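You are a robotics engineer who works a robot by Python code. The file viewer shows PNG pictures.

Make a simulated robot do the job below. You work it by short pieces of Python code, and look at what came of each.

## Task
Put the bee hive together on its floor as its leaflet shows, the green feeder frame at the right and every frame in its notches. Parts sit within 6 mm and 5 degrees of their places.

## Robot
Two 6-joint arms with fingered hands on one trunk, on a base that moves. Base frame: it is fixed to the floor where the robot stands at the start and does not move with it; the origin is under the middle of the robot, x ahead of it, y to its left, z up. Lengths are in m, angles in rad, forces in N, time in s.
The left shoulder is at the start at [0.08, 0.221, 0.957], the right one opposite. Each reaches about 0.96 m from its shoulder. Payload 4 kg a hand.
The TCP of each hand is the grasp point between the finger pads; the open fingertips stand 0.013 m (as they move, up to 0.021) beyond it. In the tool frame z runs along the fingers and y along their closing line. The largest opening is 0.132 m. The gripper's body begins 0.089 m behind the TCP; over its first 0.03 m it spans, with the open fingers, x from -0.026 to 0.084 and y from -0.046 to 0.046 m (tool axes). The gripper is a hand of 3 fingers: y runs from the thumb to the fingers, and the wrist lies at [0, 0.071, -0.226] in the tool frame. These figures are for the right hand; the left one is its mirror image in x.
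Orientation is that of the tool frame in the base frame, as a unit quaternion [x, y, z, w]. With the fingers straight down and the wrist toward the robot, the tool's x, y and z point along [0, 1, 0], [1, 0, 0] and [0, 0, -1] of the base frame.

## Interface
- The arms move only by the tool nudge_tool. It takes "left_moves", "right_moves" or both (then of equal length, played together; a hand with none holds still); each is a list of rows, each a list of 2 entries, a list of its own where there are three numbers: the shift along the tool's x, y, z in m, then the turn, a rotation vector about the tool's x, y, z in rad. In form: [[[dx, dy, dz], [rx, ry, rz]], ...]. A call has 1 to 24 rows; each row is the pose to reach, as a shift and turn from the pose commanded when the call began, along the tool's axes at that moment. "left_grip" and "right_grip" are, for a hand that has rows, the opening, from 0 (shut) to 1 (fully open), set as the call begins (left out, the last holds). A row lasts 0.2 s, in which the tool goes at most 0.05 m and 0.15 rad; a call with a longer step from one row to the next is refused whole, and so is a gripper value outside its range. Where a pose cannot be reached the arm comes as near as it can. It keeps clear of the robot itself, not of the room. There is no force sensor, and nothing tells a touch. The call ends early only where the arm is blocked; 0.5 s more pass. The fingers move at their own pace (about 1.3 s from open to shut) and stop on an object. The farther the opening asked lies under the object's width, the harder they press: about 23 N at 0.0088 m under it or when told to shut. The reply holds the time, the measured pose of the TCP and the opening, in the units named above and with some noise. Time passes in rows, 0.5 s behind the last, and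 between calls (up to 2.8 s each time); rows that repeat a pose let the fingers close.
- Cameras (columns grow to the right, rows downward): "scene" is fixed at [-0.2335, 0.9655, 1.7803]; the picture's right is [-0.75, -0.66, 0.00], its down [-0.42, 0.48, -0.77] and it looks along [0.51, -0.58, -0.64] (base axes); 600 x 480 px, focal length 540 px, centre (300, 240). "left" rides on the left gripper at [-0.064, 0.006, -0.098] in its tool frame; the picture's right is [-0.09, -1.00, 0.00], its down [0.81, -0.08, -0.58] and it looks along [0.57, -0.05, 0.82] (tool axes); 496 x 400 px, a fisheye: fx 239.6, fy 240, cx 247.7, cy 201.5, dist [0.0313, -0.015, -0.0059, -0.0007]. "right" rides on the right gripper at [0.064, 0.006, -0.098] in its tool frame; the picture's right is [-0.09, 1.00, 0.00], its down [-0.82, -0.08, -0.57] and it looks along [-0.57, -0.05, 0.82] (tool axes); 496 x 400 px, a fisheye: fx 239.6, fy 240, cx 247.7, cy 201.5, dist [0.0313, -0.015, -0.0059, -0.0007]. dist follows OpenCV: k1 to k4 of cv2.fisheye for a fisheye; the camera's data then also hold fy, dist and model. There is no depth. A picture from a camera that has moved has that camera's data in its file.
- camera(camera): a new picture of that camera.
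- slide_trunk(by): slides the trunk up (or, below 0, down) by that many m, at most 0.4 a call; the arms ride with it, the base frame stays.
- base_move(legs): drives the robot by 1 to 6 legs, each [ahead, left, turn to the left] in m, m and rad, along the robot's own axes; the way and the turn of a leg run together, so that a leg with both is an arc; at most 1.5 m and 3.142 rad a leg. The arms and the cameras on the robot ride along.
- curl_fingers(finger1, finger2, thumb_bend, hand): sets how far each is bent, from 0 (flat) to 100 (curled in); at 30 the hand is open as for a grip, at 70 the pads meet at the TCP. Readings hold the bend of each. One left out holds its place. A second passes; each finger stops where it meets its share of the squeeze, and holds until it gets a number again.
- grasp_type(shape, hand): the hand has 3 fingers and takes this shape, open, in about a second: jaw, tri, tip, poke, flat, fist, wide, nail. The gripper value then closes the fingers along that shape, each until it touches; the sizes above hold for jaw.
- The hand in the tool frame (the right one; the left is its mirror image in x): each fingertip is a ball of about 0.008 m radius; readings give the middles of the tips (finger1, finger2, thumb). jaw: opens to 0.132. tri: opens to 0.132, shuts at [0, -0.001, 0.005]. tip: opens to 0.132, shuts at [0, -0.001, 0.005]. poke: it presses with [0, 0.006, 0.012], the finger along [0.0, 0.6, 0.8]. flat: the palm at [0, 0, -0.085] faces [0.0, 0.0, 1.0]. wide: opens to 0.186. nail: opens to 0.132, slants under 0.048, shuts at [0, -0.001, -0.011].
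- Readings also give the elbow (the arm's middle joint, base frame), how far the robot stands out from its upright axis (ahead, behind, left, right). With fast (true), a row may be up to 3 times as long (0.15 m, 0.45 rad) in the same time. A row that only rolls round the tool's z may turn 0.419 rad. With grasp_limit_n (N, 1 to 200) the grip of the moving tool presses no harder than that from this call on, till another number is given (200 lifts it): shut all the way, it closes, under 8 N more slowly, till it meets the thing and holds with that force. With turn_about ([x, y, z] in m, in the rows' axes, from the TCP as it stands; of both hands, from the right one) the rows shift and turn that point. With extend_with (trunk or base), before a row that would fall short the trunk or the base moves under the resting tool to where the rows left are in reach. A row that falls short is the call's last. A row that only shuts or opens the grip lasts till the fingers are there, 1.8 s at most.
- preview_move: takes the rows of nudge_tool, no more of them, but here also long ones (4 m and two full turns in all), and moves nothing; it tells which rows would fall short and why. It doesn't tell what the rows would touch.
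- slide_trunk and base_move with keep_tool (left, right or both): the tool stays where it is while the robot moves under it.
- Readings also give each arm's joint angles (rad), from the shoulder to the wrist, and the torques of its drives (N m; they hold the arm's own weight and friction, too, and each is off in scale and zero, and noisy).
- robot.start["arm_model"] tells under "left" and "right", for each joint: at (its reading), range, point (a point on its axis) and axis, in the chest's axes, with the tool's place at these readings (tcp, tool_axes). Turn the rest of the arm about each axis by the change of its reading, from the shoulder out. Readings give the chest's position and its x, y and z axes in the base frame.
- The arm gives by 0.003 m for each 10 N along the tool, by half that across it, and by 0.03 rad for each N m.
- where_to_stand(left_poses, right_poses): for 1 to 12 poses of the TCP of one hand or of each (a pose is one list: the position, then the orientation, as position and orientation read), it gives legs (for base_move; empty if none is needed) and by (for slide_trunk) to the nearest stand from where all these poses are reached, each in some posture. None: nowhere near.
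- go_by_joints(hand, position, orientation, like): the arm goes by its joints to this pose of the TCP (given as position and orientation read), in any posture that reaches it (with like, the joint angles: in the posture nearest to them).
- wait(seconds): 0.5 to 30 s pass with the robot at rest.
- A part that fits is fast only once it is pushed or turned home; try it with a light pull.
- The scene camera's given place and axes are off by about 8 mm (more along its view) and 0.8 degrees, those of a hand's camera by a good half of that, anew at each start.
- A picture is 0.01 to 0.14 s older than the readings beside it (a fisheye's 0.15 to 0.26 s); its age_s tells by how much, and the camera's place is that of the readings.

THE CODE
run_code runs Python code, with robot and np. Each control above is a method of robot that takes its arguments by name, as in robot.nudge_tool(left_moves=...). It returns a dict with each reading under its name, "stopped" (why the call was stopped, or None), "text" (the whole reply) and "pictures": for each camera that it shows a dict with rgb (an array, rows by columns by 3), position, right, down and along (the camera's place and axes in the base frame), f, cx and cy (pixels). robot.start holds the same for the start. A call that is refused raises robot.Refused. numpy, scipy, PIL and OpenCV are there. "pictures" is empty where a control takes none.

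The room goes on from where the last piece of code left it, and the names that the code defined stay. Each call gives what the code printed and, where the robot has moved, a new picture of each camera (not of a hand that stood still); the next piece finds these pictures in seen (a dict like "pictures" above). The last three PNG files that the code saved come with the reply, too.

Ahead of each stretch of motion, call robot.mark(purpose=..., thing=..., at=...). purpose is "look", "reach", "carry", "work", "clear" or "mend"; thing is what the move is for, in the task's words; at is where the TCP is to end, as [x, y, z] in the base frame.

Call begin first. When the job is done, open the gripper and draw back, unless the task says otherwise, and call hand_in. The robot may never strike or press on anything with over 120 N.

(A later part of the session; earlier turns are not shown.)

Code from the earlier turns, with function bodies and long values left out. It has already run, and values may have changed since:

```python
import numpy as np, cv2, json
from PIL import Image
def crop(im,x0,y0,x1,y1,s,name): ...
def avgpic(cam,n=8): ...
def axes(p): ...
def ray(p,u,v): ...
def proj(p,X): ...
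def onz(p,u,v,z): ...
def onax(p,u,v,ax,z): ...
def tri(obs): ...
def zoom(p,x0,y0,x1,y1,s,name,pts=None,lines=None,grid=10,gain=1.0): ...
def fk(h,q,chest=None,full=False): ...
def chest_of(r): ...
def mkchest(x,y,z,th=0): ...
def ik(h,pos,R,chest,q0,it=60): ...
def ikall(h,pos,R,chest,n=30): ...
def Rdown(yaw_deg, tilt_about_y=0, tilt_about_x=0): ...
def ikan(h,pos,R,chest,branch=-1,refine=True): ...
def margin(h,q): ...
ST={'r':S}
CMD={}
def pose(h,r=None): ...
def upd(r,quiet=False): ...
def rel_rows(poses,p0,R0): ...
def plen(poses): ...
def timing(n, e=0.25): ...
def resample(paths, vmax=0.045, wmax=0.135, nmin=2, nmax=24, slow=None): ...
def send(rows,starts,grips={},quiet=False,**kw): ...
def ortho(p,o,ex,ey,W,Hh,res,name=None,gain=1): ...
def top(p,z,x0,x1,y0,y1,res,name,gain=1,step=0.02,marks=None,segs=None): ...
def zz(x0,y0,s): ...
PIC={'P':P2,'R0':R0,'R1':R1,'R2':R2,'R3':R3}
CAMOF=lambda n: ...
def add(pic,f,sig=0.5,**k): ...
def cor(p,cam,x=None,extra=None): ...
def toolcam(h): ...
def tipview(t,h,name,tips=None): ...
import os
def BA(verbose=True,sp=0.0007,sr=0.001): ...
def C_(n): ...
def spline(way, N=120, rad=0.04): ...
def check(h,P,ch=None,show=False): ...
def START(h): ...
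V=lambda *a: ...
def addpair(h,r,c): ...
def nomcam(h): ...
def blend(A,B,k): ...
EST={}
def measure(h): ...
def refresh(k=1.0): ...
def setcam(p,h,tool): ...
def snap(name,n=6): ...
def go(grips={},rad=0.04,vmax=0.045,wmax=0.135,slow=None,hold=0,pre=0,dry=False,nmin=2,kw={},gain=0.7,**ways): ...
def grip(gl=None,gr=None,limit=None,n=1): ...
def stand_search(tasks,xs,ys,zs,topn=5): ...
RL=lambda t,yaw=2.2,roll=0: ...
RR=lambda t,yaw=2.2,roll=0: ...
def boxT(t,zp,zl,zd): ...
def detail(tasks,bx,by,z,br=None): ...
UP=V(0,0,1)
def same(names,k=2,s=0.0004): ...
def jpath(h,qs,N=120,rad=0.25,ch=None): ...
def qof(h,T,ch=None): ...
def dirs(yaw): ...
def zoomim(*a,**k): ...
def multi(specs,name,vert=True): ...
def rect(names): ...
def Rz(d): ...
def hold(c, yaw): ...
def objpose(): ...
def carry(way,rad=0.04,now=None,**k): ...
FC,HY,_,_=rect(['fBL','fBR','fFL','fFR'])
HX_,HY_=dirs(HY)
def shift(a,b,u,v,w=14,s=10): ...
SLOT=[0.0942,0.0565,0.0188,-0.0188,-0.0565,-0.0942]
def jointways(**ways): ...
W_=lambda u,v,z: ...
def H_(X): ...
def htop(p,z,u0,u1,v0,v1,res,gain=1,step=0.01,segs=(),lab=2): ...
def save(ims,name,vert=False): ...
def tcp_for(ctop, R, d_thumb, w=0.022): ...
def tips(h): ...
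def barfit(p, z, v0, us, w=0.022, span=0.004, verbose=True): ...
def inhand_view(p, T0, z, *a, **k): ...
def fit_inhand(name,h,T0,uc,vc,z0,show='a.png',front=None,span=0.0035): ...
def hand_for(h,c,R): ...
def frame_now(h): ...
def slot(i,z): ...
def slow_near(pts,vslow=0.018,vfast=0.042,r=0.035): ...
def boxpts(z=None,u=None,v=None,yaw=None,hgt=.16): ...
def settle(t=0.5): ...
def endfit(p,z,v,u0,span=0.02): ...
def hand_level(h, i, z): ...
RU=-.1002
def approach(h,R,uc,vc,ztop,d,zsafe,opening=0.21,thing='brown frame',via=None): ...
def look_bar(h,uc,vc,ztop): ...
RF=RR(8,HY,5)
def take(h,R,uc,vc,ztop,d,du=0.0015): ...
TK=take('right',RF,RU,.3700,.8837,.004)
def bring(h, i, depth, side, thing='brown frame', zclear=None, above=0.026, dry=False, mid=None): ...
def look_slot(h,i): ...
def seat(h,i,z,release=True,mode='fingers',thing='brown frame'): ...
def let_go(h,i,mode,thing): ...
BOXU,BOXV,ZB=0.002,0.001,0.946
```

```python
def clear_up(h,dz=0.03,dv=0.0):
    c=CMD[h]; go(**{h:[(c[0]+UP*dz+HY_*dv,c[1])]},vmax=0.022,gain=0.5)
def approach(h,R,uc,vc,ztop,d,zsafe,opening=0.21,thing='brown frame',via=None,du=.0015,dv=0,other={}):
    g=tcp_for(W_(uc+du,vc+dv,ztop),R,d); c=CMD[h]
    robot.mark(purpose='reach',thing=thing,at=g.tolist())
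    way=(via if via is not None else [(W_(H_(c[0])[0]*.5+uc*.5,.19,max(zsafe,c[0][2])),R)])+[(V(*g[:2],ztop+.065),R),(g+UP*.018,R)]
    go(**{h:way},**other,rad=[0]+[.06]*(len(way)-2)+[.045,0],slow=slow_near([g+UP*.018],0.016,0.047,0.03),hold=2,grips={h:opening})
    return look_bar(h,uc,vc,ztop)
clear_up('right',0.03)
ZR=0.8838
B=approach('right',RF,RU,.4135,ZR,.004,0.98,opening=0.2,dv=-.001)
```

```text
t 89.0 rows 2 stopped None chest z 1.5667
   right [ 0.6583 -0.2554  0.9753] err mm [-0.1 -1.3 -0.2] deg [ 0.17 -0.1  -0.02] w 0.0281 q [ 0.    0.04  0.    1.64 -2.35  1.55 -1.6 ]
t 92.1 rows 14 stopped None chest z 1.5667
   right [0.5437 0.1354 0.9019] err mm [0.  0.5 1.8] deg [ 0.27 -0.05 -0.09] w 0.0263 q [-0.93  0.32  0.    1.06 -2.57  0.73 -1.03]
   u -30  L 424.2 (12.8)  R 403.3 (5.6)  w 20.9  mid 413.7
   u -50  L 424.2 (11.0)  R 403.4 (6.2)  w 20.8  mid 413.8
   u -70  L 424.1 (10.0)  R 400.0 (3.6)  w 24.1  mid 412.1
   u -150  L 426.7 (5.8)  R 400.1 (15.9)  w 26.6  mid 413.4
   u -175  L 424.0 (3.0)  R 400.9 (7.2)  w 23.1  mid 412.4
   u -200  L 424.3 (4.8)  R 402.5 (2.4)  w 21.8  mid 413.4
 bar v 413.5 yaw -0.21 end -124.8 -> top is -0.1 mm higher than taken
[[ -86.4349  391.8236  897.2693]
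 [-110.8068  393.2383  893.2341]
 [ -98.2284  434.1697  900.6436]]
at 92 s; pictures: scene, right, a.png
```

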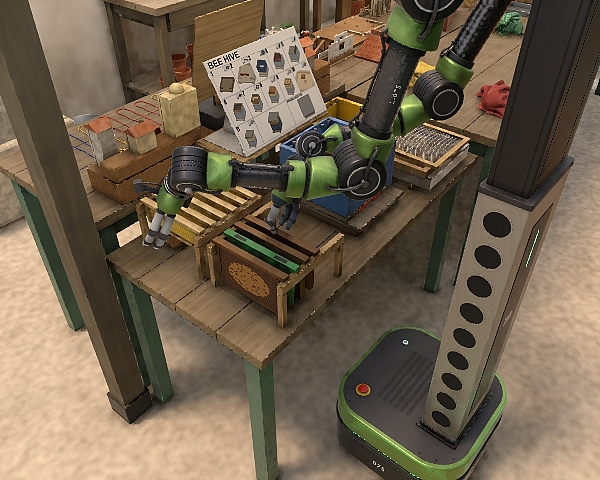

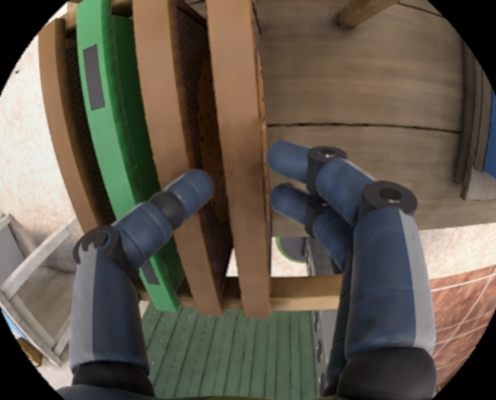

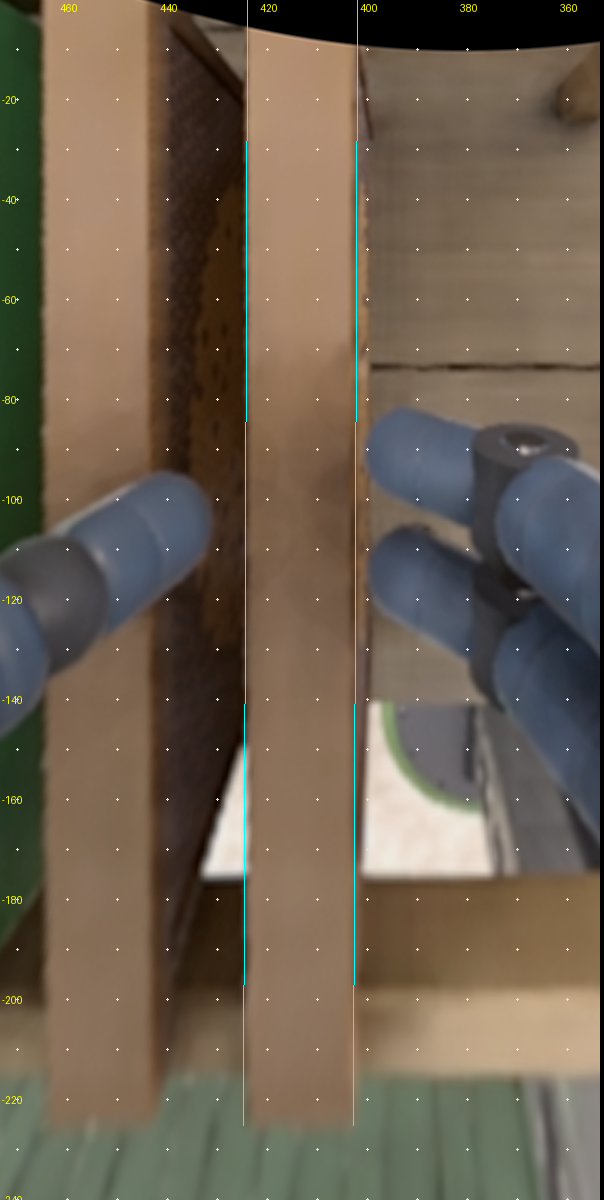

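```python
TK=take('right',RF,RU,.4136,.8838,.0045)
if TK and ST['r']['right_width']>0.0175:
    rows=bring('right',3,.147,-.010,dry=True)
    if min(margin('right',ikan('right',p,R,chest_of(ST['r']),1)) for p,R in rows['right'])>0.02: bring('right',3,.147,-.010)
```

```text
t 93.1 rows 3 stopped None chest z 1.5667
   right [0.544  0.1354 0.8814] err mm [ 0.5 -0.6 -0.2] deg [ 0.26  0.03 -0.09] w 0.0259 q [-0.93  0.35  0.    0.95 -2.52  0.67 -1.1 ]
[[ -86.0519  391.7529  876.7223]
 [-110.4296  393.167   872.7225]
 [ -97.8414  434.0988  880.1127]]
t 94.1 right [0.5433 0.1352 0.8797] w 0.0202 [[0.0115, 0.0168, 0.0047], [-0.0114, 0.0174, 0.0048], [-0.0002, -0.0164, 0.0033]] [-1.07, 18.38, -0.23, 7.55, -0.1, -0.35, 0.11]
[[ -87.4     396.0574  875.2083]
 [-110.0544  395.5335  871.8496]
 [ -99.5086  429.0274  877.9385]]
 in hand: dv -1.0 mm dz -1.3 mm yaw 0.50 pitch(front up) 1.17; end -127.2; res [-0.2  0.1 -0.6  0.9 -0.4  1.3 -0.4 -1.8  0.3 -0.7  0.2  1.4 -0.7  0.8  0.  -1.3  0.4]
 check right min margin 0.12 at 15/22 lowest elbow [ 0.2889 -0.3496  1.1949]
rows 22 every row is in reach
t 98.8 rows 22 stopped None chest z 1.5672
   right [ 0.6612 -0.2902  0.9713] err mm [1.2 1.3 1.5] deg [-0.08  0.09  0.31] w 0.0198 q [ 0.09  0.06  0.    1.6  -2.34  1.62 -1.69]
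 in hand: dv -1.5 mm dz -0.6 mm yaw 0.77 pitch(front up) 0.30; end -125.2; res [ 0.2 -0.3 -0.2  0.4 -0.4  0.7 -0.6  0.7 -0.7 -0.8 -0.6 -0.1  0.6  2.1 -0.1 -0.6  0.1]
 frame (array([128.289 , -16.2174, 973.2521]), array([-121.6985,  -17.8853,  975.1165]))  slot v -17.8
at 99 s; pictures: scene, right, a.png, b.png
```

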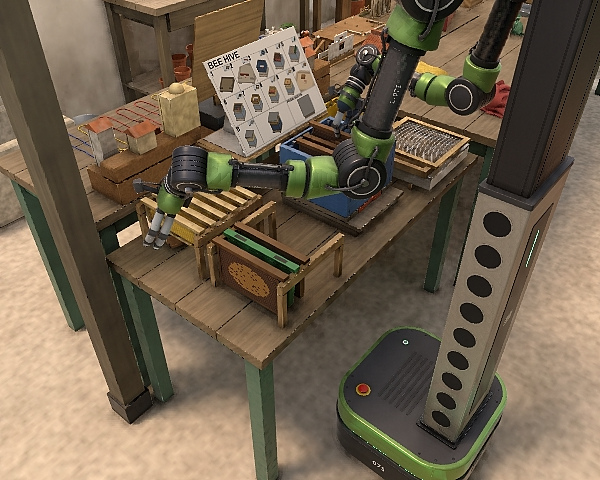

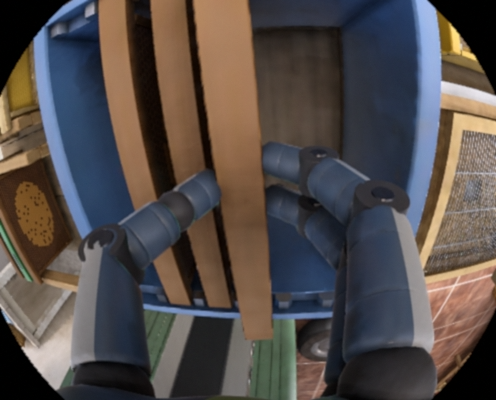

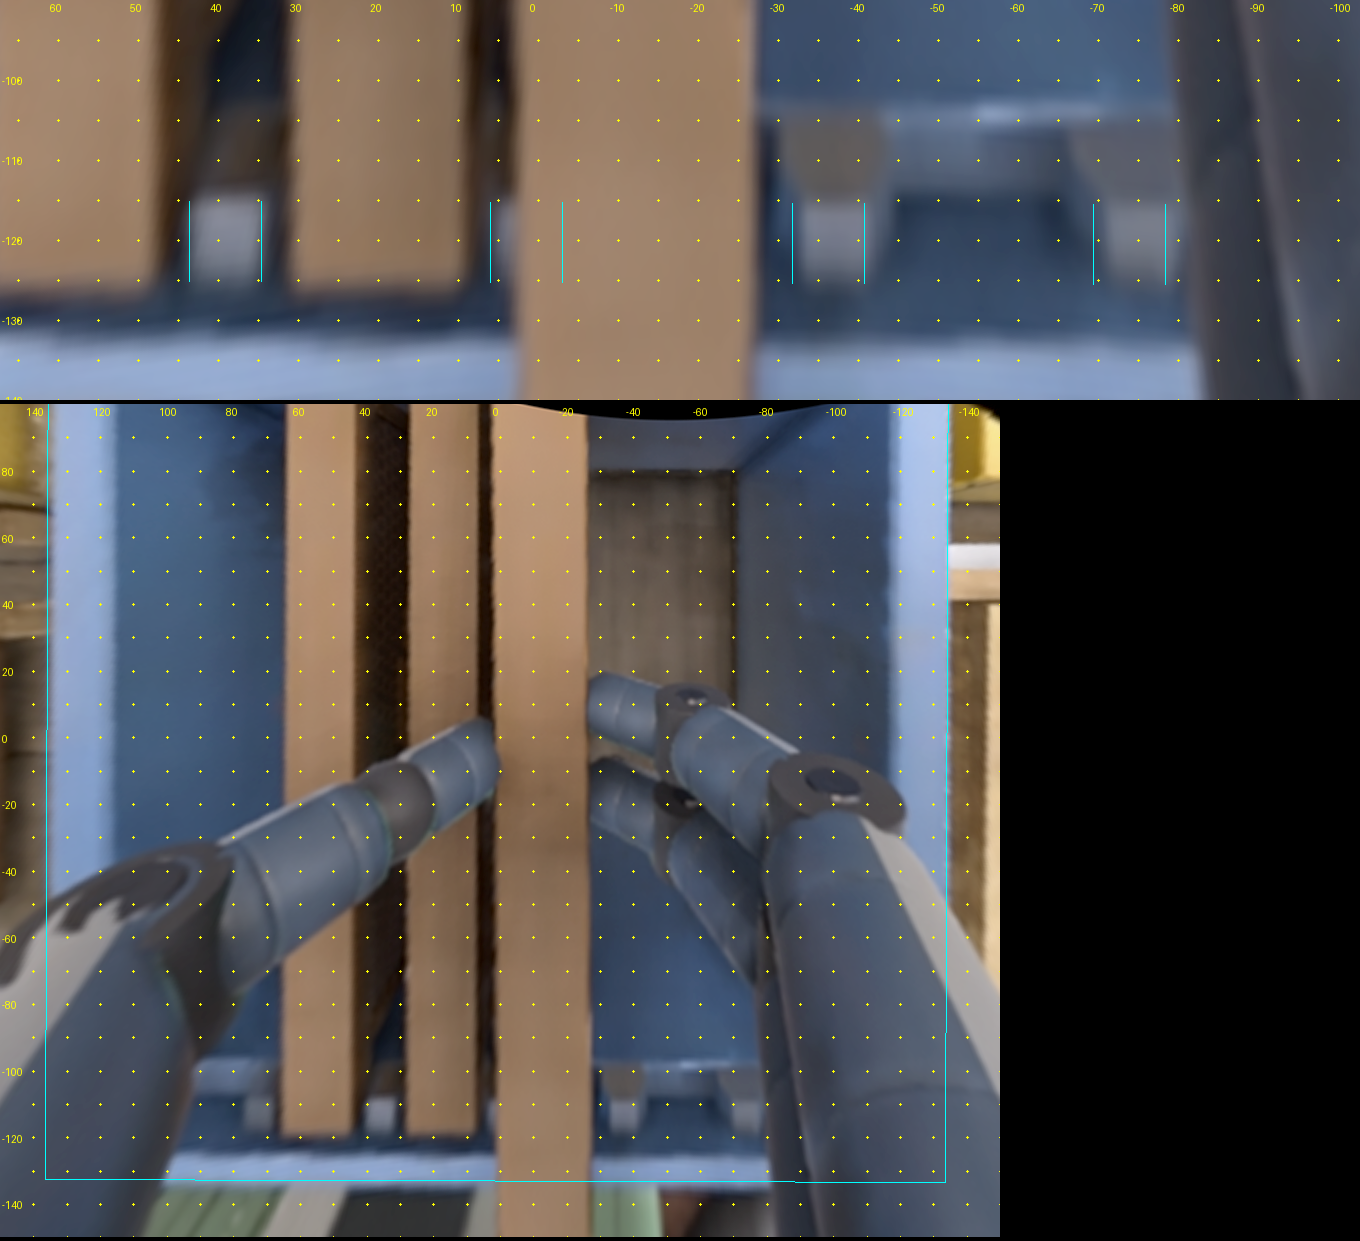

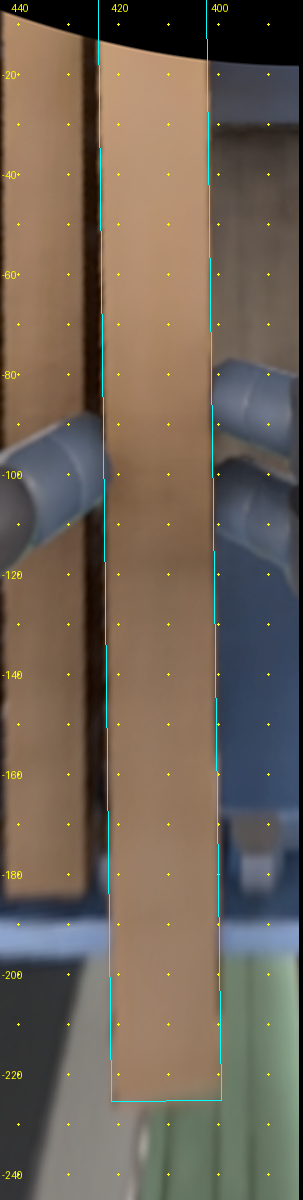

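```python
BOXV=0.0004
seat('right',3,0.9475)
os.replace('a.png','s.png'); Image.open('s.png').save('b.png')
```

```text
t 100.6 rows 5 stopped None chest z 1.5672
   right [ 0.6599 -0.293   0.9449] err mm [-0.2 -1.4  0.4] deg [-0.14 -0.06  0.09] w 0.0199 q [ 0.1   0.06  0.    1.53 -2.35  1.56 -1.74]
 frame (array([126.7868, -20.0058, 947.0756]), array([-123.2076,  -19.5359,  948.6798])) slot v -18.4 [-1.14, 10.74, -0.1, 7.48, 0.38, 0.1, 0.12] [65.0, 65.0, 64.0]
[[0.0123, 0.0251, 0.0055], [-0.0121, 0.0253, 0.0055], [0.0004, -0.0165, 0.0036]]
at 102 s; pictures: scene, right, s.png, b.png
```

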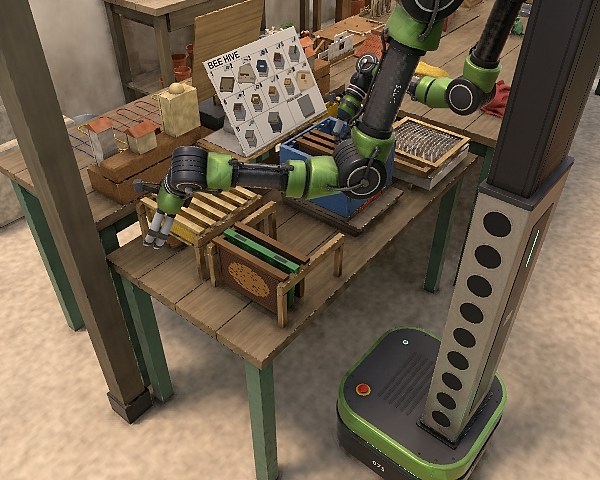

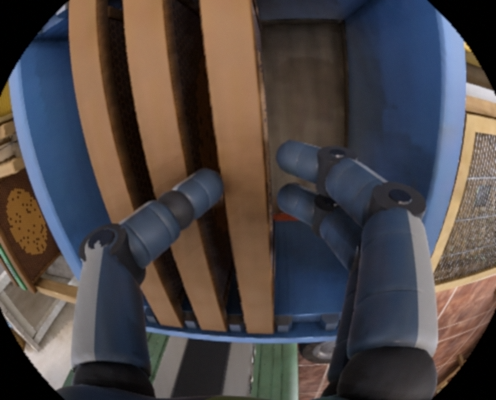

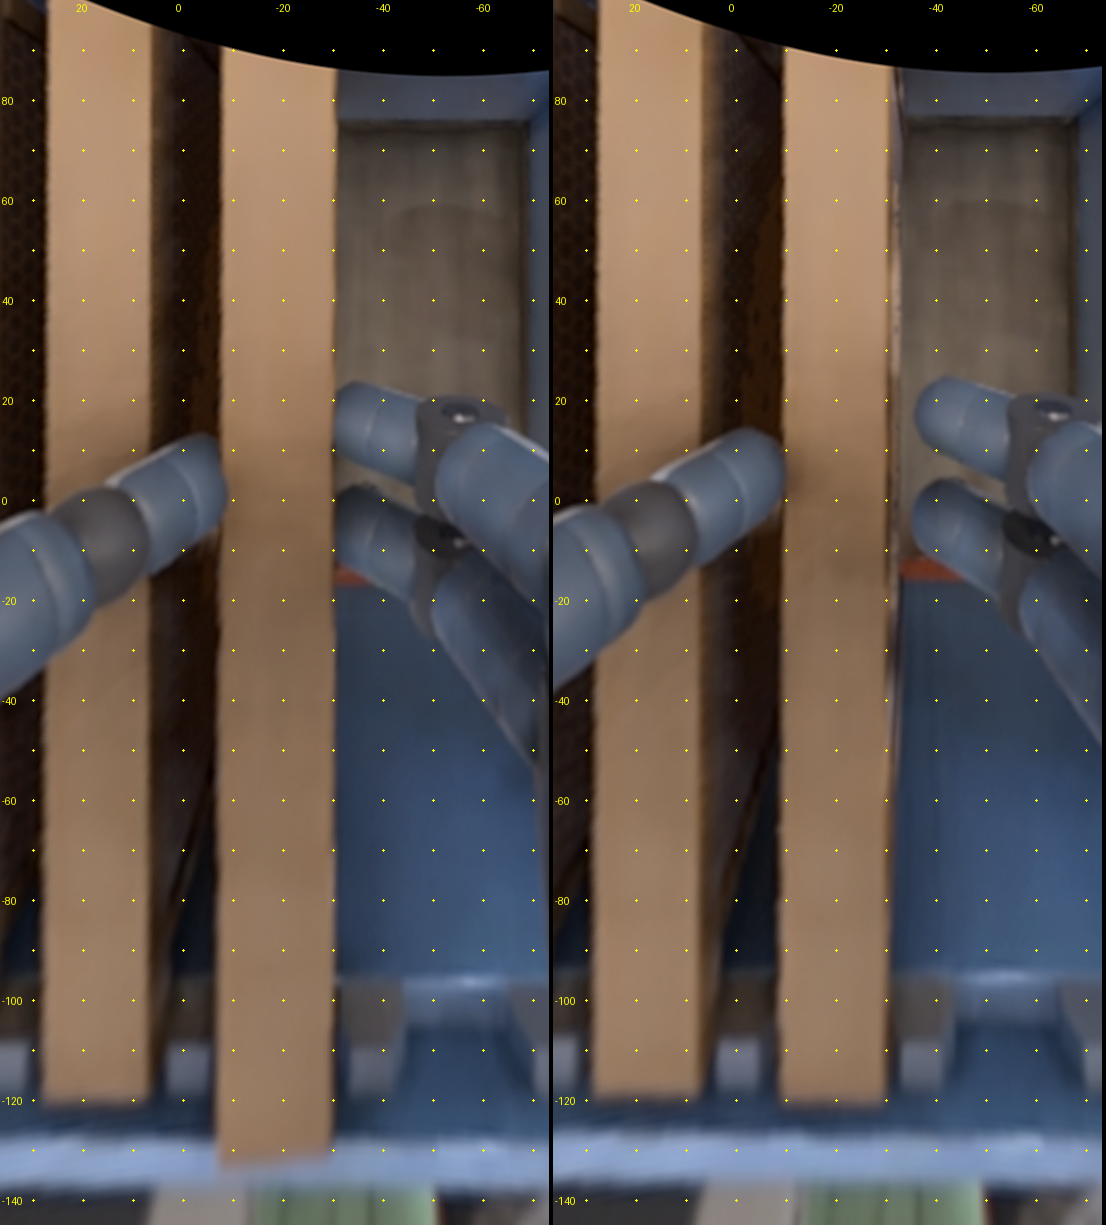

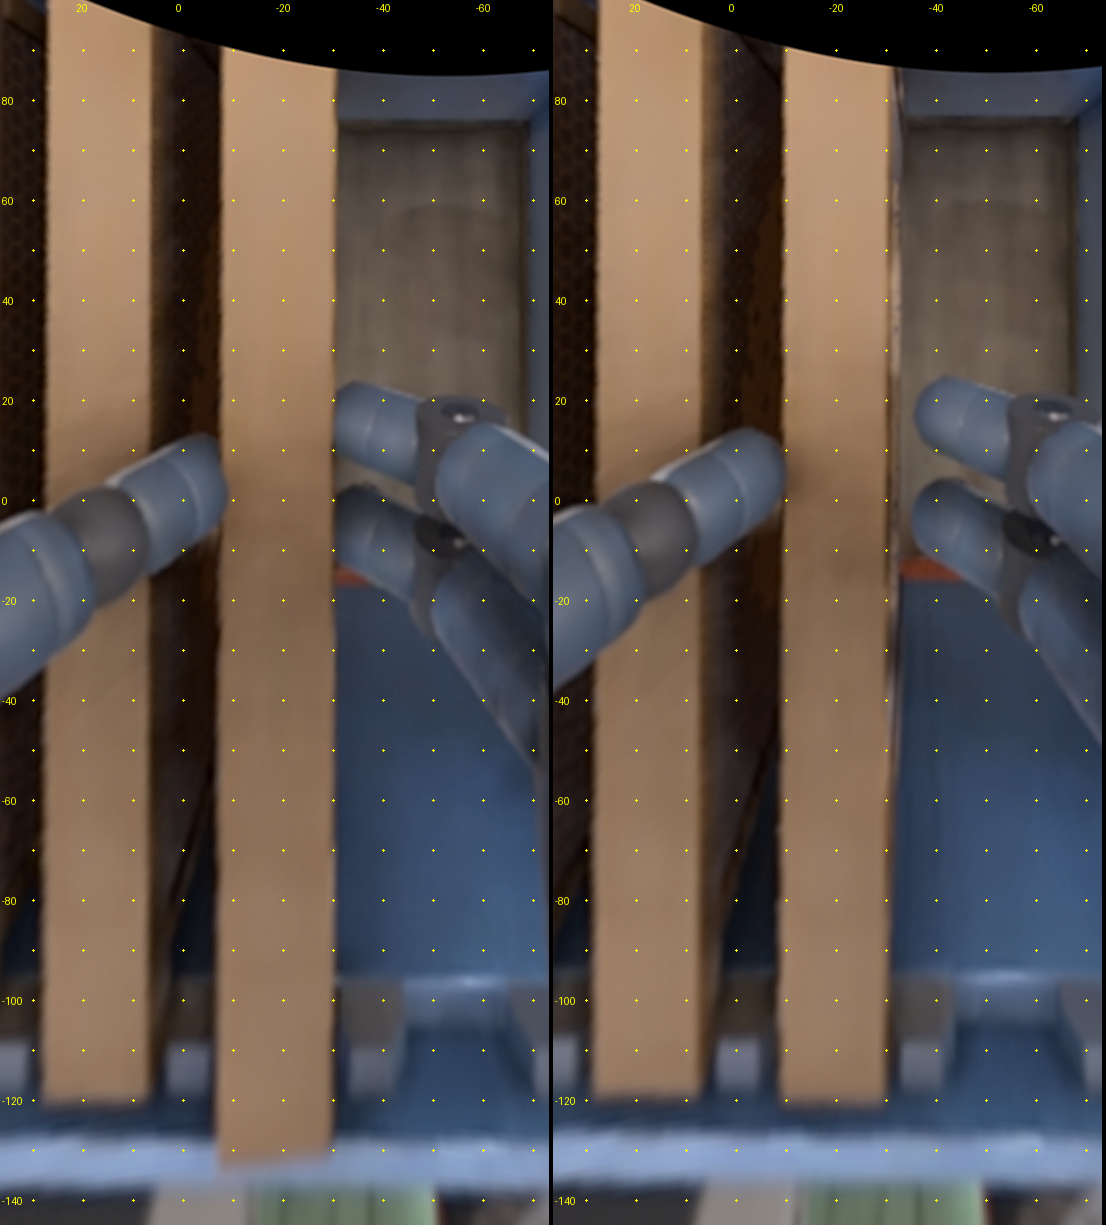

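```python
clear_up('right',0.03)
snap('Rg'); keep=htop(C_('Rg'),ZB-.0025,-.145,.12,-.14,.14,.0003,1.3)
RF=RR(10,HY,5)
B=approach('right',RF,RU,.4565,ZR,.004,0.98,opening=0.2,dv=-.001)
save([keep],'b.png')
```

```text
t 102.6 rows 2 stopped None chest z 1.5672
   right [ 0.6581 -0.2915  0.975 ] err mm [-2.   0.1  0.4] deg [-0.11 -0.03  0.08] w 0.028 q [ 0.1   0.05  0.    1.62 -2.34  1.62 -1.67]
t 105.8 rows 16 stopped None chest z 1.5668
   right [0.5451 0.1771 0.9002] err mm [ 3.1 -0.7  0. ] deg [-0.15  0.11 -0.3 ] w 0.029 q [-0.99  0.44  0.    0.87 -2.6   0.62 -1.01]
   u -30  L 466.4 (11.3)  R 445.7 (4.5)  w 20.7  mid 456.1
   u -50  L 466.4 (10.5)  R 442.5 (5.3)  w 23.9  mid 454.5
   u -70  L 466.3 (9.0)  R 442.1 (5.1)  w 24.2  mid 454.2
   u -150  L 468.5 (5.6)  R 442.4 (14.5)  w 26.1  mid 455.5
   u -175  L 472.0 (4.9)  R 443.5 (7.8)  w 28.5  mid 457.8
   u -200  L 466.6 (4.3)  R 445.1 (2.8)  w 21.5  mid 455.8
 bar v 456.5 yaw -1.01 end -124.9 -> top is -0.1 mm higher than taken
[[ -83.5387  433.492   895.9515]
 [-107.8452  432.6209  891.5315]
 [ -95.8671  477.1036  897.4192]]
at 106 s; pictures: scene, right, a.png, b.png
```

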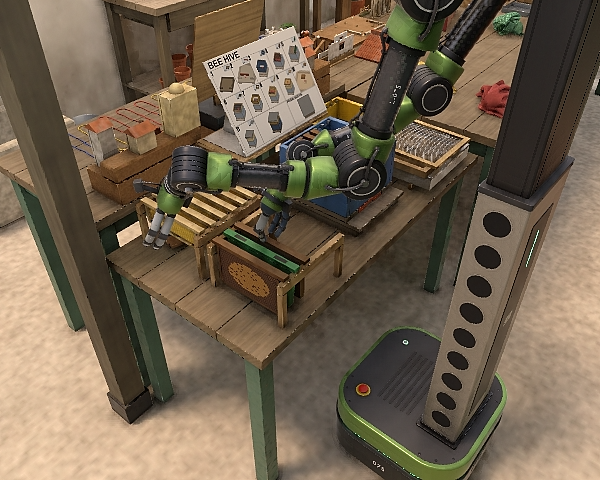

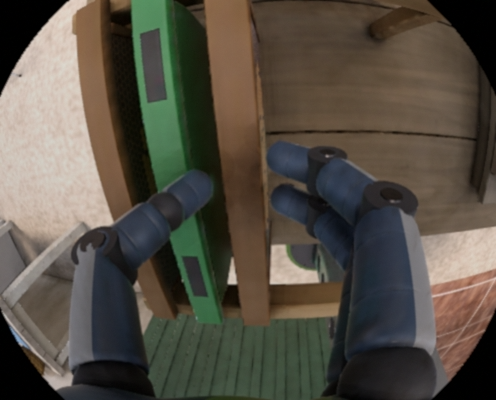

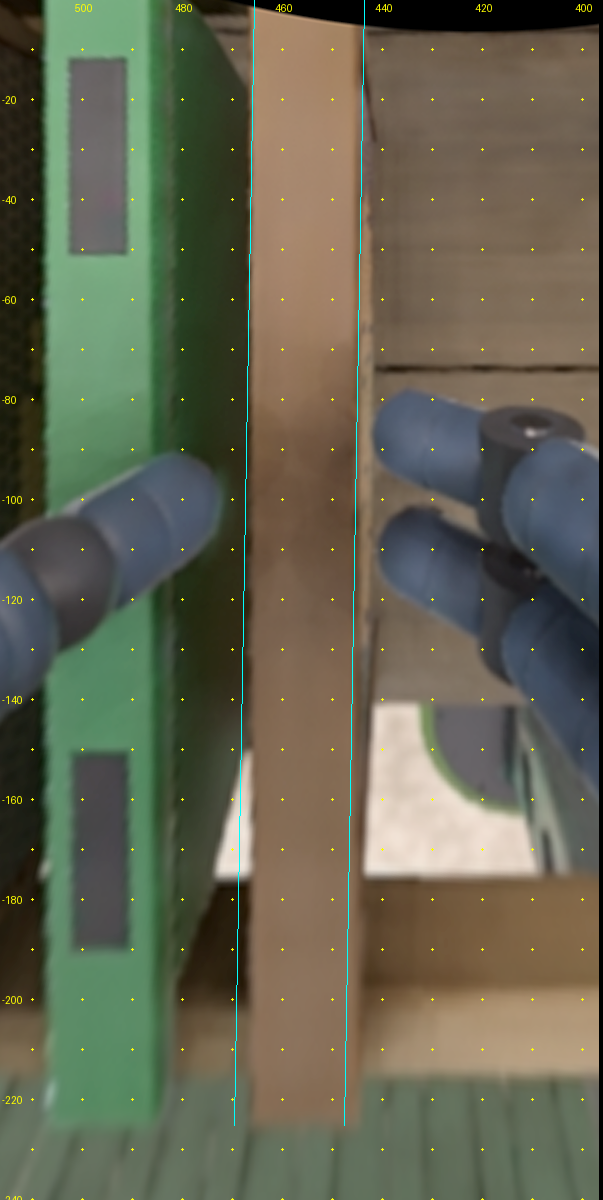

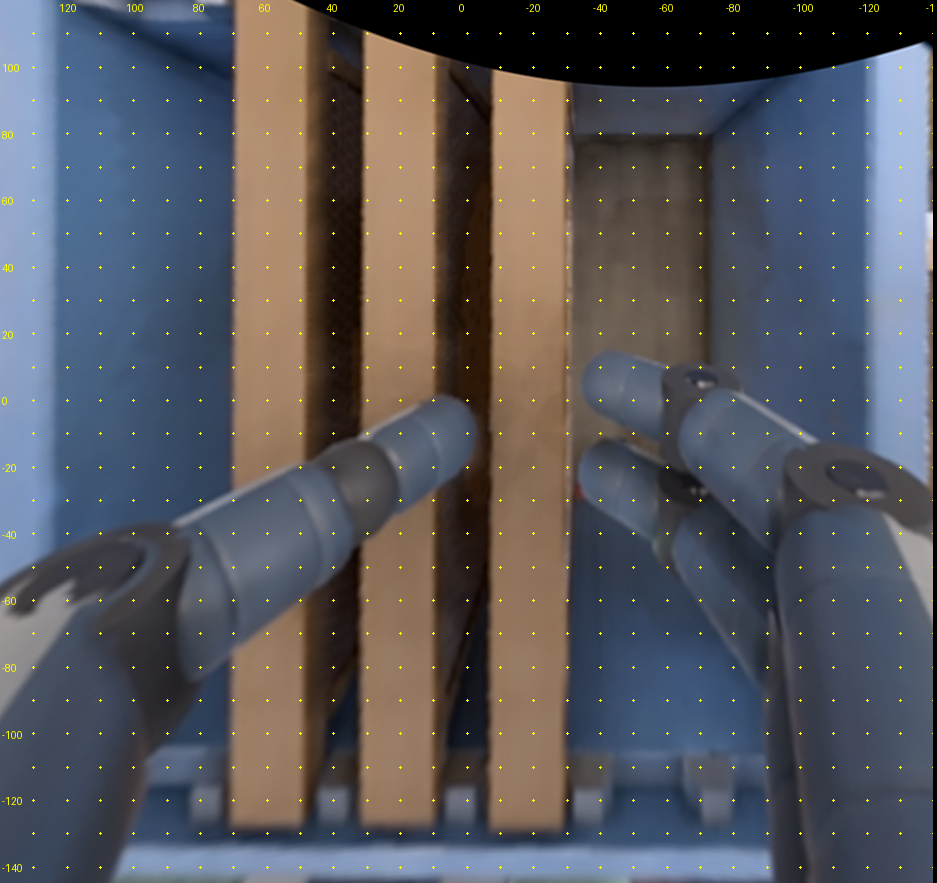

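```python
TK=take('right',RF,RU,.4556,.8838,.004,du=.002)
if TK and ST['r']['right_width']>0.0175:
    rows=bring('right',4,.147,-.009,dry=True)
    if min(margin('right',ikan('right',p,R,chest_of(ST['r']),1)) for p,R in rows['right'])>0.02 and len(rows['right'])<=24: bring('right',4,.147,-.009)
```

```text
t 107.1 rows 3 stopped None chest z 1.5668
   right [0.5427 0.1783 0.8815] err mm [ 0.2  0.4 -0.7] deg [ 0.   -0.05  0.05] w 0.0268 q [-1.    0.47  0.    0.76 -2.53  0.56 -1.09]
[[ -85.7052  434.8692  877.2647]
 [-109.9926  433.8608  872.7698]
 [ -98.3045  478.4007  878.8055]]
t 108.2 right [0.5426 0.1785 0.8811] w 0.0198 [[0.0117, 0.0181, 0.0053], [-0.0116, 0.0182, 0.0048], [0.0004, -0.0151, 0.0036]] [-1.15, 20.59, -0.35, 6.7, -0.2, -0.36, 0.11]
[[ -86.1607  438.2157  876.3976]
 [-109.1884  438.0262  872.814 ]
 [ -98.1452  471.1247  878.886 ]]
 in hand: dv -0.9 mm dz -1.3 mm yaw 0.46 pitch(front up) 0.94; end -126.3; res [-0.5  0.7 -0.3  1.1 -0.3 -0.3 -0.1 -0.2  0.1 -0.  -0.5 -0.1 -0.2  3.2 -0.  -1.3  0.3]
 check right min margin 0.08 at 17/24 lowest elbow [ 0.2812 -0.3295  1.1942]
rows 24 every row is in reach
t 113.5 rows 24 stopped None chest z 1.5664
   right [ 0.6628 -0.33    0.972 ] err mm [ 0.9 -1.3  1.3] deg [-0.13 -0.12  0.15] w 0.0195 q [ 0.19  0.06  0.    1.6  -2.34  1.66 -1.78]
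 in hand: dv -0.8 mm dz -0.4 mm yaw 1.00 pitch(front up) 0.59; end -126.5; res [-0.  -0.1 -0.   0.2 -0.3  0.3  0.1  0.6 -1.  -0.8 -0.5  1.   2.  -0.6  0.  -0.4  0.2]
 frame (array([127.9408, -56.2271, 973.2585]), array([-122.0411,  -58.398 ,  975.3484]))  slot v -56.1
at 114 s; pictures: scene, right, a.png, b.png
```

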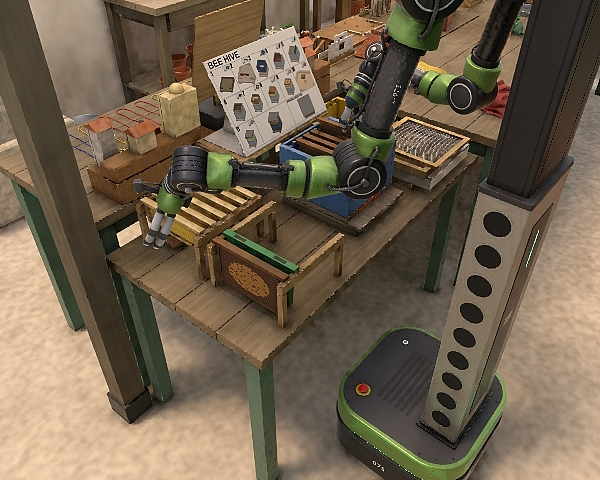

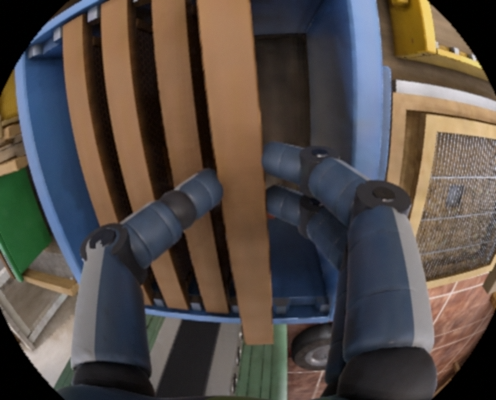

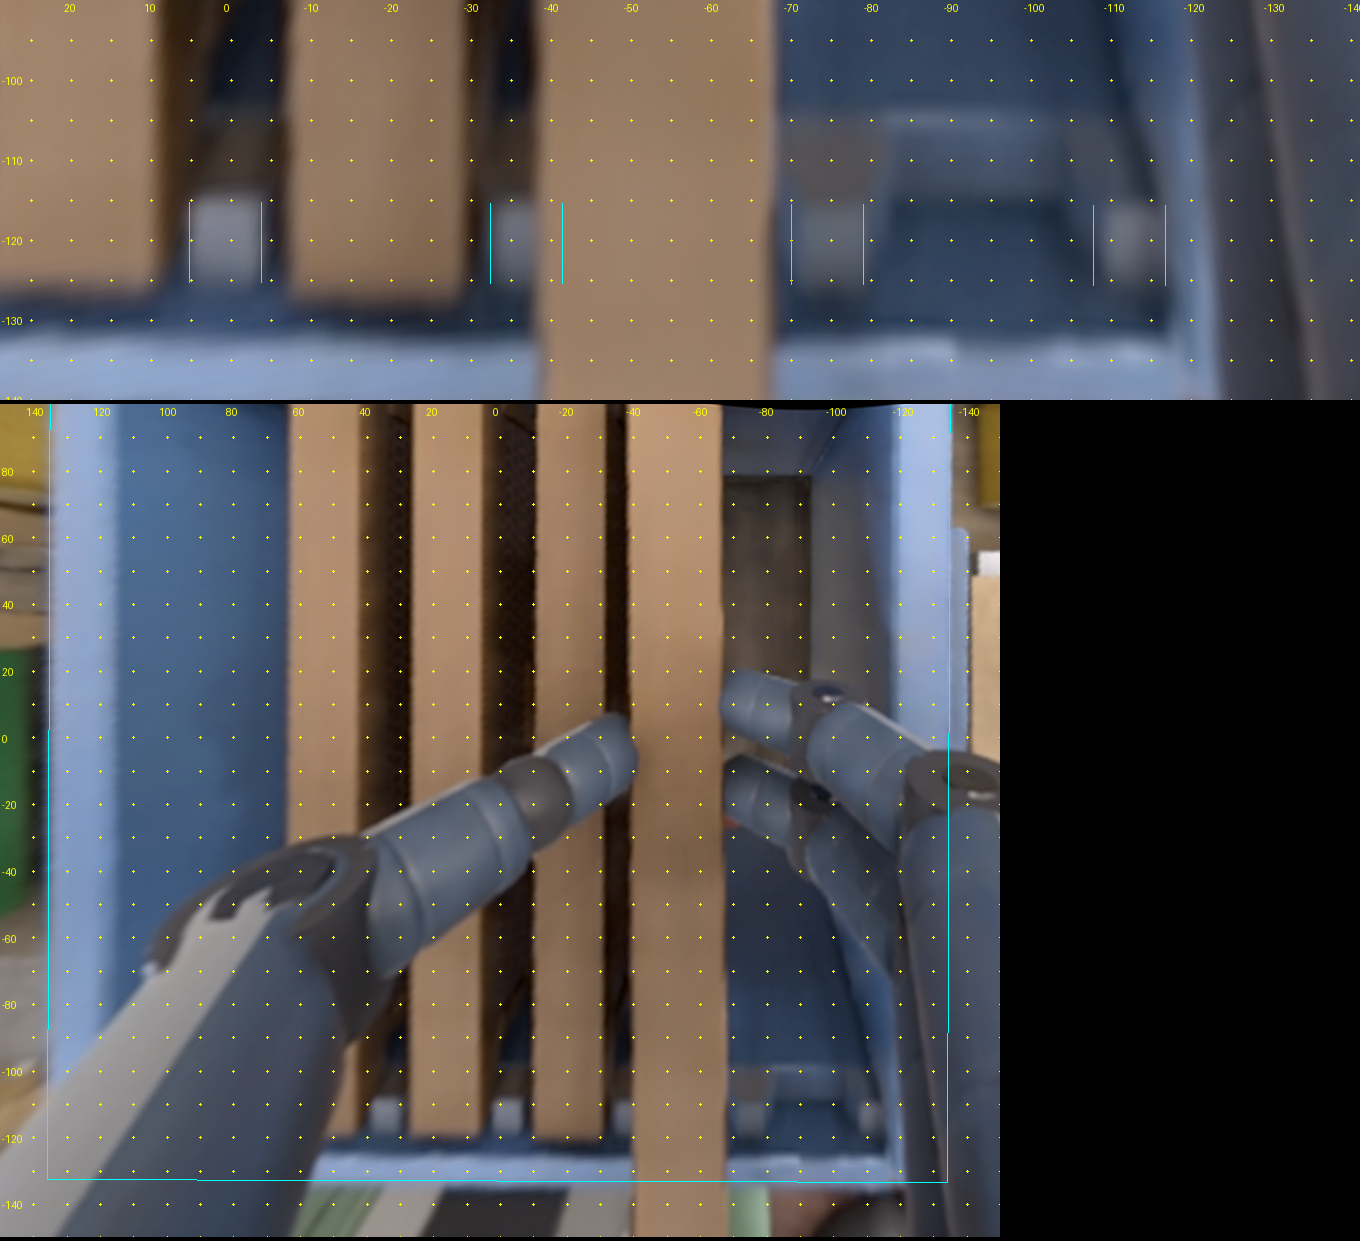

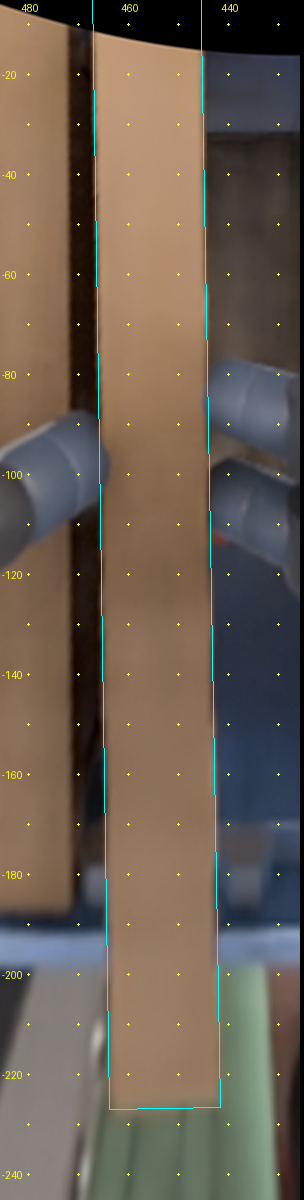

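```python
BOXV=0.0002
seat('right',4,0.947)
print(RL(5,2,5)[:,2],RL(5,2,5)[:,1])
for t1,t2,ro in ((0,8,5),(3,8,5),(5,10,5),(5,10,3)):
    T=[('left',V(.538,.265,z),RL(t1)) for z in (.882,1.04)]+[('left',V(.656,-.179,z),RL(t1)) for z in (.953,1.115)]
    T+=[('left',V(.54,.222,z),RL(t2,2,ro)) for z in (.882,1.04)]+[('left',V(.662,-.367,z),RL(t2,2,ro)) for z in (.953,1.115)]
    print(t1,t2,ro,stand_search(T,np.arange(.15,.33,.02),np.arange(-.06,.021,.02),np.arange(1.49,1.585,.013),4))
```

```text
t 115.7 rows 5 stopped None chest z 1.5664
   right [ 0.6609 -0.3277  0.9442] err mm [-0.9  1.3 -0.6] deg [-0.05  0.1   0.21] w 0.0193 q [ 0.19  0.05  0.    1.53 -2.34  1.6  -1.83]
 frame (array([126.1226, -54.9495, 945.0544]), array([-123.8636,  -54.9861,  947.6749])) slot v -56.300000000000004 [-1.82, 9.79, -0.04, 6.75, 0.61, 0.07, 0.02] [65.0, 65.0, 65.0]
[[0.012, 0.024, 0.0051], [-0.0123, 0.0244, 0.0034], [-0.0001, -0.0167, 0.0036]]
[ 0.0898 -0.0841 -0.9924] [-0.0272  0.9959 -0.0868]
0 8 5 [(-0.02, 0.29, 0.02, 1.58), (-0.04, 0.31, 0.02, 1.58), (-0.04, 0.27, 0.02, 1.57), (-0.05, 0.29, 0.02, 1.57)]
3 8 5 [(0.01, 0.29, 0.02, 1.58), (-0.0, 0.27, 0.02, 1.57), (-0.01, 0.31, 0.02, 1.58), (-0.02, 0.29, 0.02, 1.57)]
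5 10 5 [(0.03, 0.29, 0.02, 1.58), (0.02, 0.27, 0.02, 1.57), (0.01, 0.31, 0.02, 1.58), (0.0, 0.29, 0.02, 1.57)]
5 10 3 [(0.03, 0.29, 0.02, 1.58), (0.02, 0.27, 0.02, 1.57), (0.01, 0.31, 0.02, 1.58), (0.0, 0.29, 0.02, 1.57)]
at 117 s; pictures: scene, right, a.png
```

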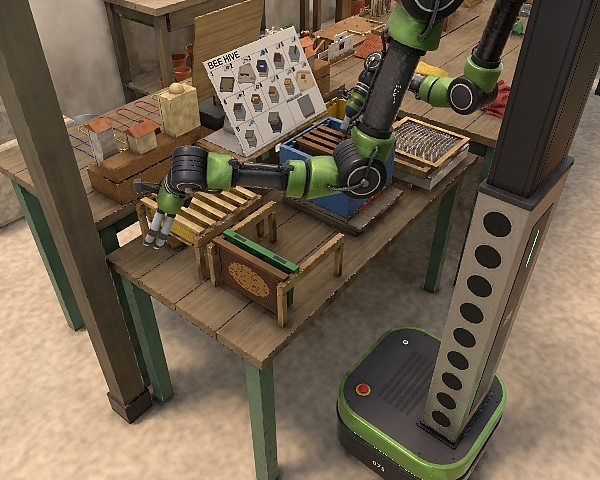

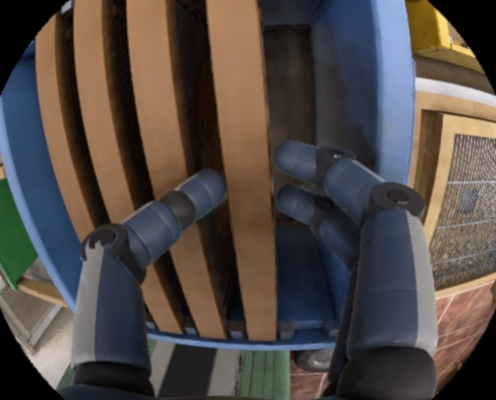

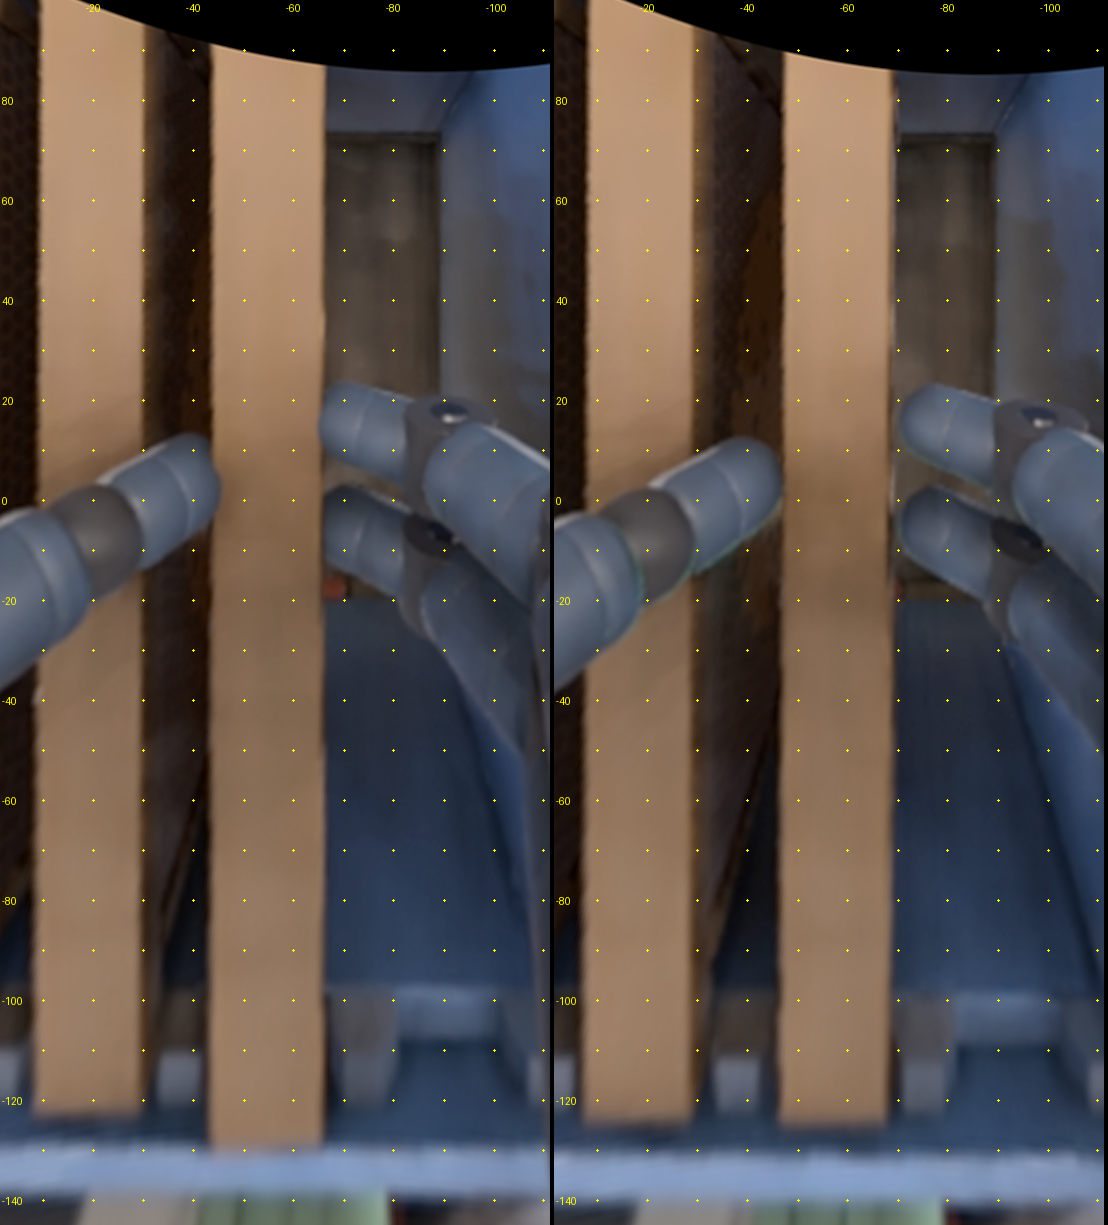

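```python
T=[('left',V(.538,.265,z),RL(6)) for z in (.882,1.0,1.037)]+[('left',V(.656,-.179,z),RL(6)) for z in (.953,1.115)]
T+=[('left',V(.54,.222,z),RL(10,2,3)) for z in (.882,1.04)]+[('left',V(.662,-.367,z),RL(10,2,3)) for z in (.953,1.115)]
for s in ((.29,.01,1.583),(.25,.01,1.567),(.29,.01,1.567)): print(s); detail(T,*s)
for qr in ([1.1,.1,0,1.7,-2.45,1.4,-1.7],[1.0,-.1,0,1.9,-2.5,1.5,-1.6]):
    p,R,pts,_=fk('right',np.array(qr),mkchest(.29,.01,1.583),True); print(p,R[:,2],R[:,1],pts[3],pts[5])
```

```text
(0.29, 0.01, 1.583)
   left [0.538 0.265 0.882] (array([ 0.63, -0.49,  0.  ,  1.79,  0.62, -1.65,  0.88]), np.float64(0.36), array([0.25, 0.15, 1.23]))
   left [0.538 0.265 1.   ] (array([ 0.63, -0.56,  0.  ,  2.18,  0.66, -1.91,  1.07]), np.float64(0.1), array([0.23, 0.13, 1.24]))
   left [0.538 0.265 1.037] (array([ 0.63, -0.56,  0.  ,  2.28,  0.69, -1.99,  1.15]), np.float64(0.02), array([0.23, 0.13, 1.24]))
   left [ 0.656 -0.179  0.953] (array([-0.91,  0.13,  0.  ,  1.43,  0.39, -0.96,  2.36]), np.float64(0.64), array([0.42, 0.16, 1.22]))
   left [ 0.656 -0.179  1.115] (array([-0.91,  0.18,  0.  ,  1.85,  0.32, -1.39,  2.53]), np.float64(0.47), array([0.43, 0.15, 1.22]))
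   left [0.54  0.222 0.882] (array([ 0.51, -0.55,  0.  ,  1.8 ,  0.73, -1.53,  0.89]), np.float64(0.48), array([0.23, 0.15, 1.24]))
   left [0.54  0.222 1.04 ] (array([ 0.51, -0.64,  0.  ,  2.32,  0.77, -1.84,  1.18]), np.float64(0.16), array([0.2 , 0.14, 1.26]))
   left [ 0.662 -0.367  0.953] (array([-1.11,  0.66,  0.  ,  0.6 ,  0.33, -0.53,  2.43]), np.float64(0.57), array([ 0.48, -0.  ,  1.31]))
   left [ 0.662 -0.367  1.115] (array([-1.11,  0.56,  0.  ,  1.25,  0.19, -1.06,  2.62]), np.float64(0.38), array([0.47, 0.02, 1.29]))
(0.25, 0.01, 1.567)
   left [0.538 0.265 0.882] (array([ 0.52, -0.42,  0.  ,  1.79,  0.66, -1.64,  1.01]), np.float64(0.36), array([0.23, 0.17, 1.21]))
   left [0.538 0.265 1.   ] (array([ 0.52, -0.46,  0.  ,  2.17,  0.7 , -1.9 ,  1.22]), np.float64(0.1), array([0.21, 0.16, 1.21]))
   left [0.538 0.265 1.037] (array([ 0.52, -0.45,  0.  ,  2.27,  0.73, -1.99,  1.3 ]), np.float64(0.02), array([0.22, 0.17, 1.21]))
   left [ 0.656 -0.179  0.953] (array([-0.84,  0.2 ,  0.  ,  1.39,  0.42, -1.01,  2.29]), np.float64(0.71), array([0.4 , 0.15, 1.21]))
   left [ 0.656 -0.179  1.115] (array([-0.84,  0.26,  0.  ,  1.79,  0.36, -1.43,  2.48]), np.float64(0.52), array([0.42, 0.13, 1.21]))
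   left [0.54  0.222 0.882] (array([ 0.4 , -0.48,  0.  ,  1.81,  0.75, -1.53,  1.02]), np.float64(0.48), array([0.2 , 0.18, 1.22]))
   left [0.54  0.222 1.04 ] (array([ 0.4 , -0.53,  0.  ,  2.31,  0.79, -1.85,  1.33]), np.float64(0.16), array([0.18, 0.17, 1.22]))
   left [ 0.662 -0.367  0.953] (array([-1.05,  0.74,  0.  ,  0.5 ,  0.42, -0.53,  2.31]), np.float64(0.46), array([ 0.47, -0.01,  1.32]))
   left [ 0.662 -0.367  1.115] (array([-1.05,  0.63,  0.  ,  1.18,  0.23, -1.08,  2.56]), np.float64(0.44), array([0.45, 0.01, 1.29]))
(0.29, 0.01, 1.567)
   left [0.538 0.265 0.882] (array([ 0.63, -0.5 ,  0.  ,  1.84,  0.62, -1.68,  0.9 ]), np.float64(0.33), array([0.25, 0.14, 1.22]))
   left [0.538 0.265 1.   ] (array([ 0.63, -0.56,  0.  ,  2.22,  0.67, -1.94,  1.11]), np.float64(0.07), array([0.23, 0.13, 1.23]))
   left [0.538 0.265 1.037] (array([ 0.63, -0.55,  0.  ,  2.33,  0.7 , -2.03,  1.18]), np.float64(-0.02), array([0.23, 0.13, 1.23]))
   left [ 0.656 -0.179  0.953] (array([-0.91,  0.12,  0.  ,  1.49,  0.38, -1.  ,  2.38]), np.float64(0.62), array([0.42, 0.16, 1.2 ]))
   left [ 0.656 -0.179  1.115] (array([-0.91,  0.19,  0.  ,  1.88,  0.32, -1.43,  2.54]), np.float64(0.46), array([0.44, 0.14, 1.21]))
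   left [0.54  0.222 0.882] (array([ 0.51, -0.57,  0.  ,  1.86,  0.73, -1.56,  0.92]), np.float64(0.44), array([0.22, 0.15, 1.23]))
   left [0.54  0.222 1.04 ] (array([ 0.51, -0.64,  0.  ,  2.36,  0.78, -1.88,  1.21]), np.float64(0.13), array([0.2 , 0.14, 1.24]))
   left [ 0.662 -0.367  0.953] (array([-1.11,  0.62,  0.  ,  0.72,  0.29, -0.6 ,  2.47]), np.float64(0.53), array([0.48, 0.01, 1.29]))
   left [ 0.662 -0.367  1.115] (array([-1.11,  0.57,  0.  ,  1.28,  0.18, -1.1 ,  2.63]), np.float64(0.37), array([0.47, 0.02, 1.27]))
[ 0.6615 -0.6398  1.0501] [ 0.1804 -0.3891 -0.9033] [-0.8981 -0.4397  0.0101] [ 0.4024 -0.2785  1.2138] [ 0.5572 -0.5831  1.2547]
[ 0.6395 -0.5266  1.0288] [ 0.1144 -0.2805 -0.953 ] [-0.8592 -0.5095  0.0469] [ 0.3685 -0.2118  1.2061] [ 0.553  -0.4994  1.2472]
at 117 s; pictures: none, as the robot has not moved
```

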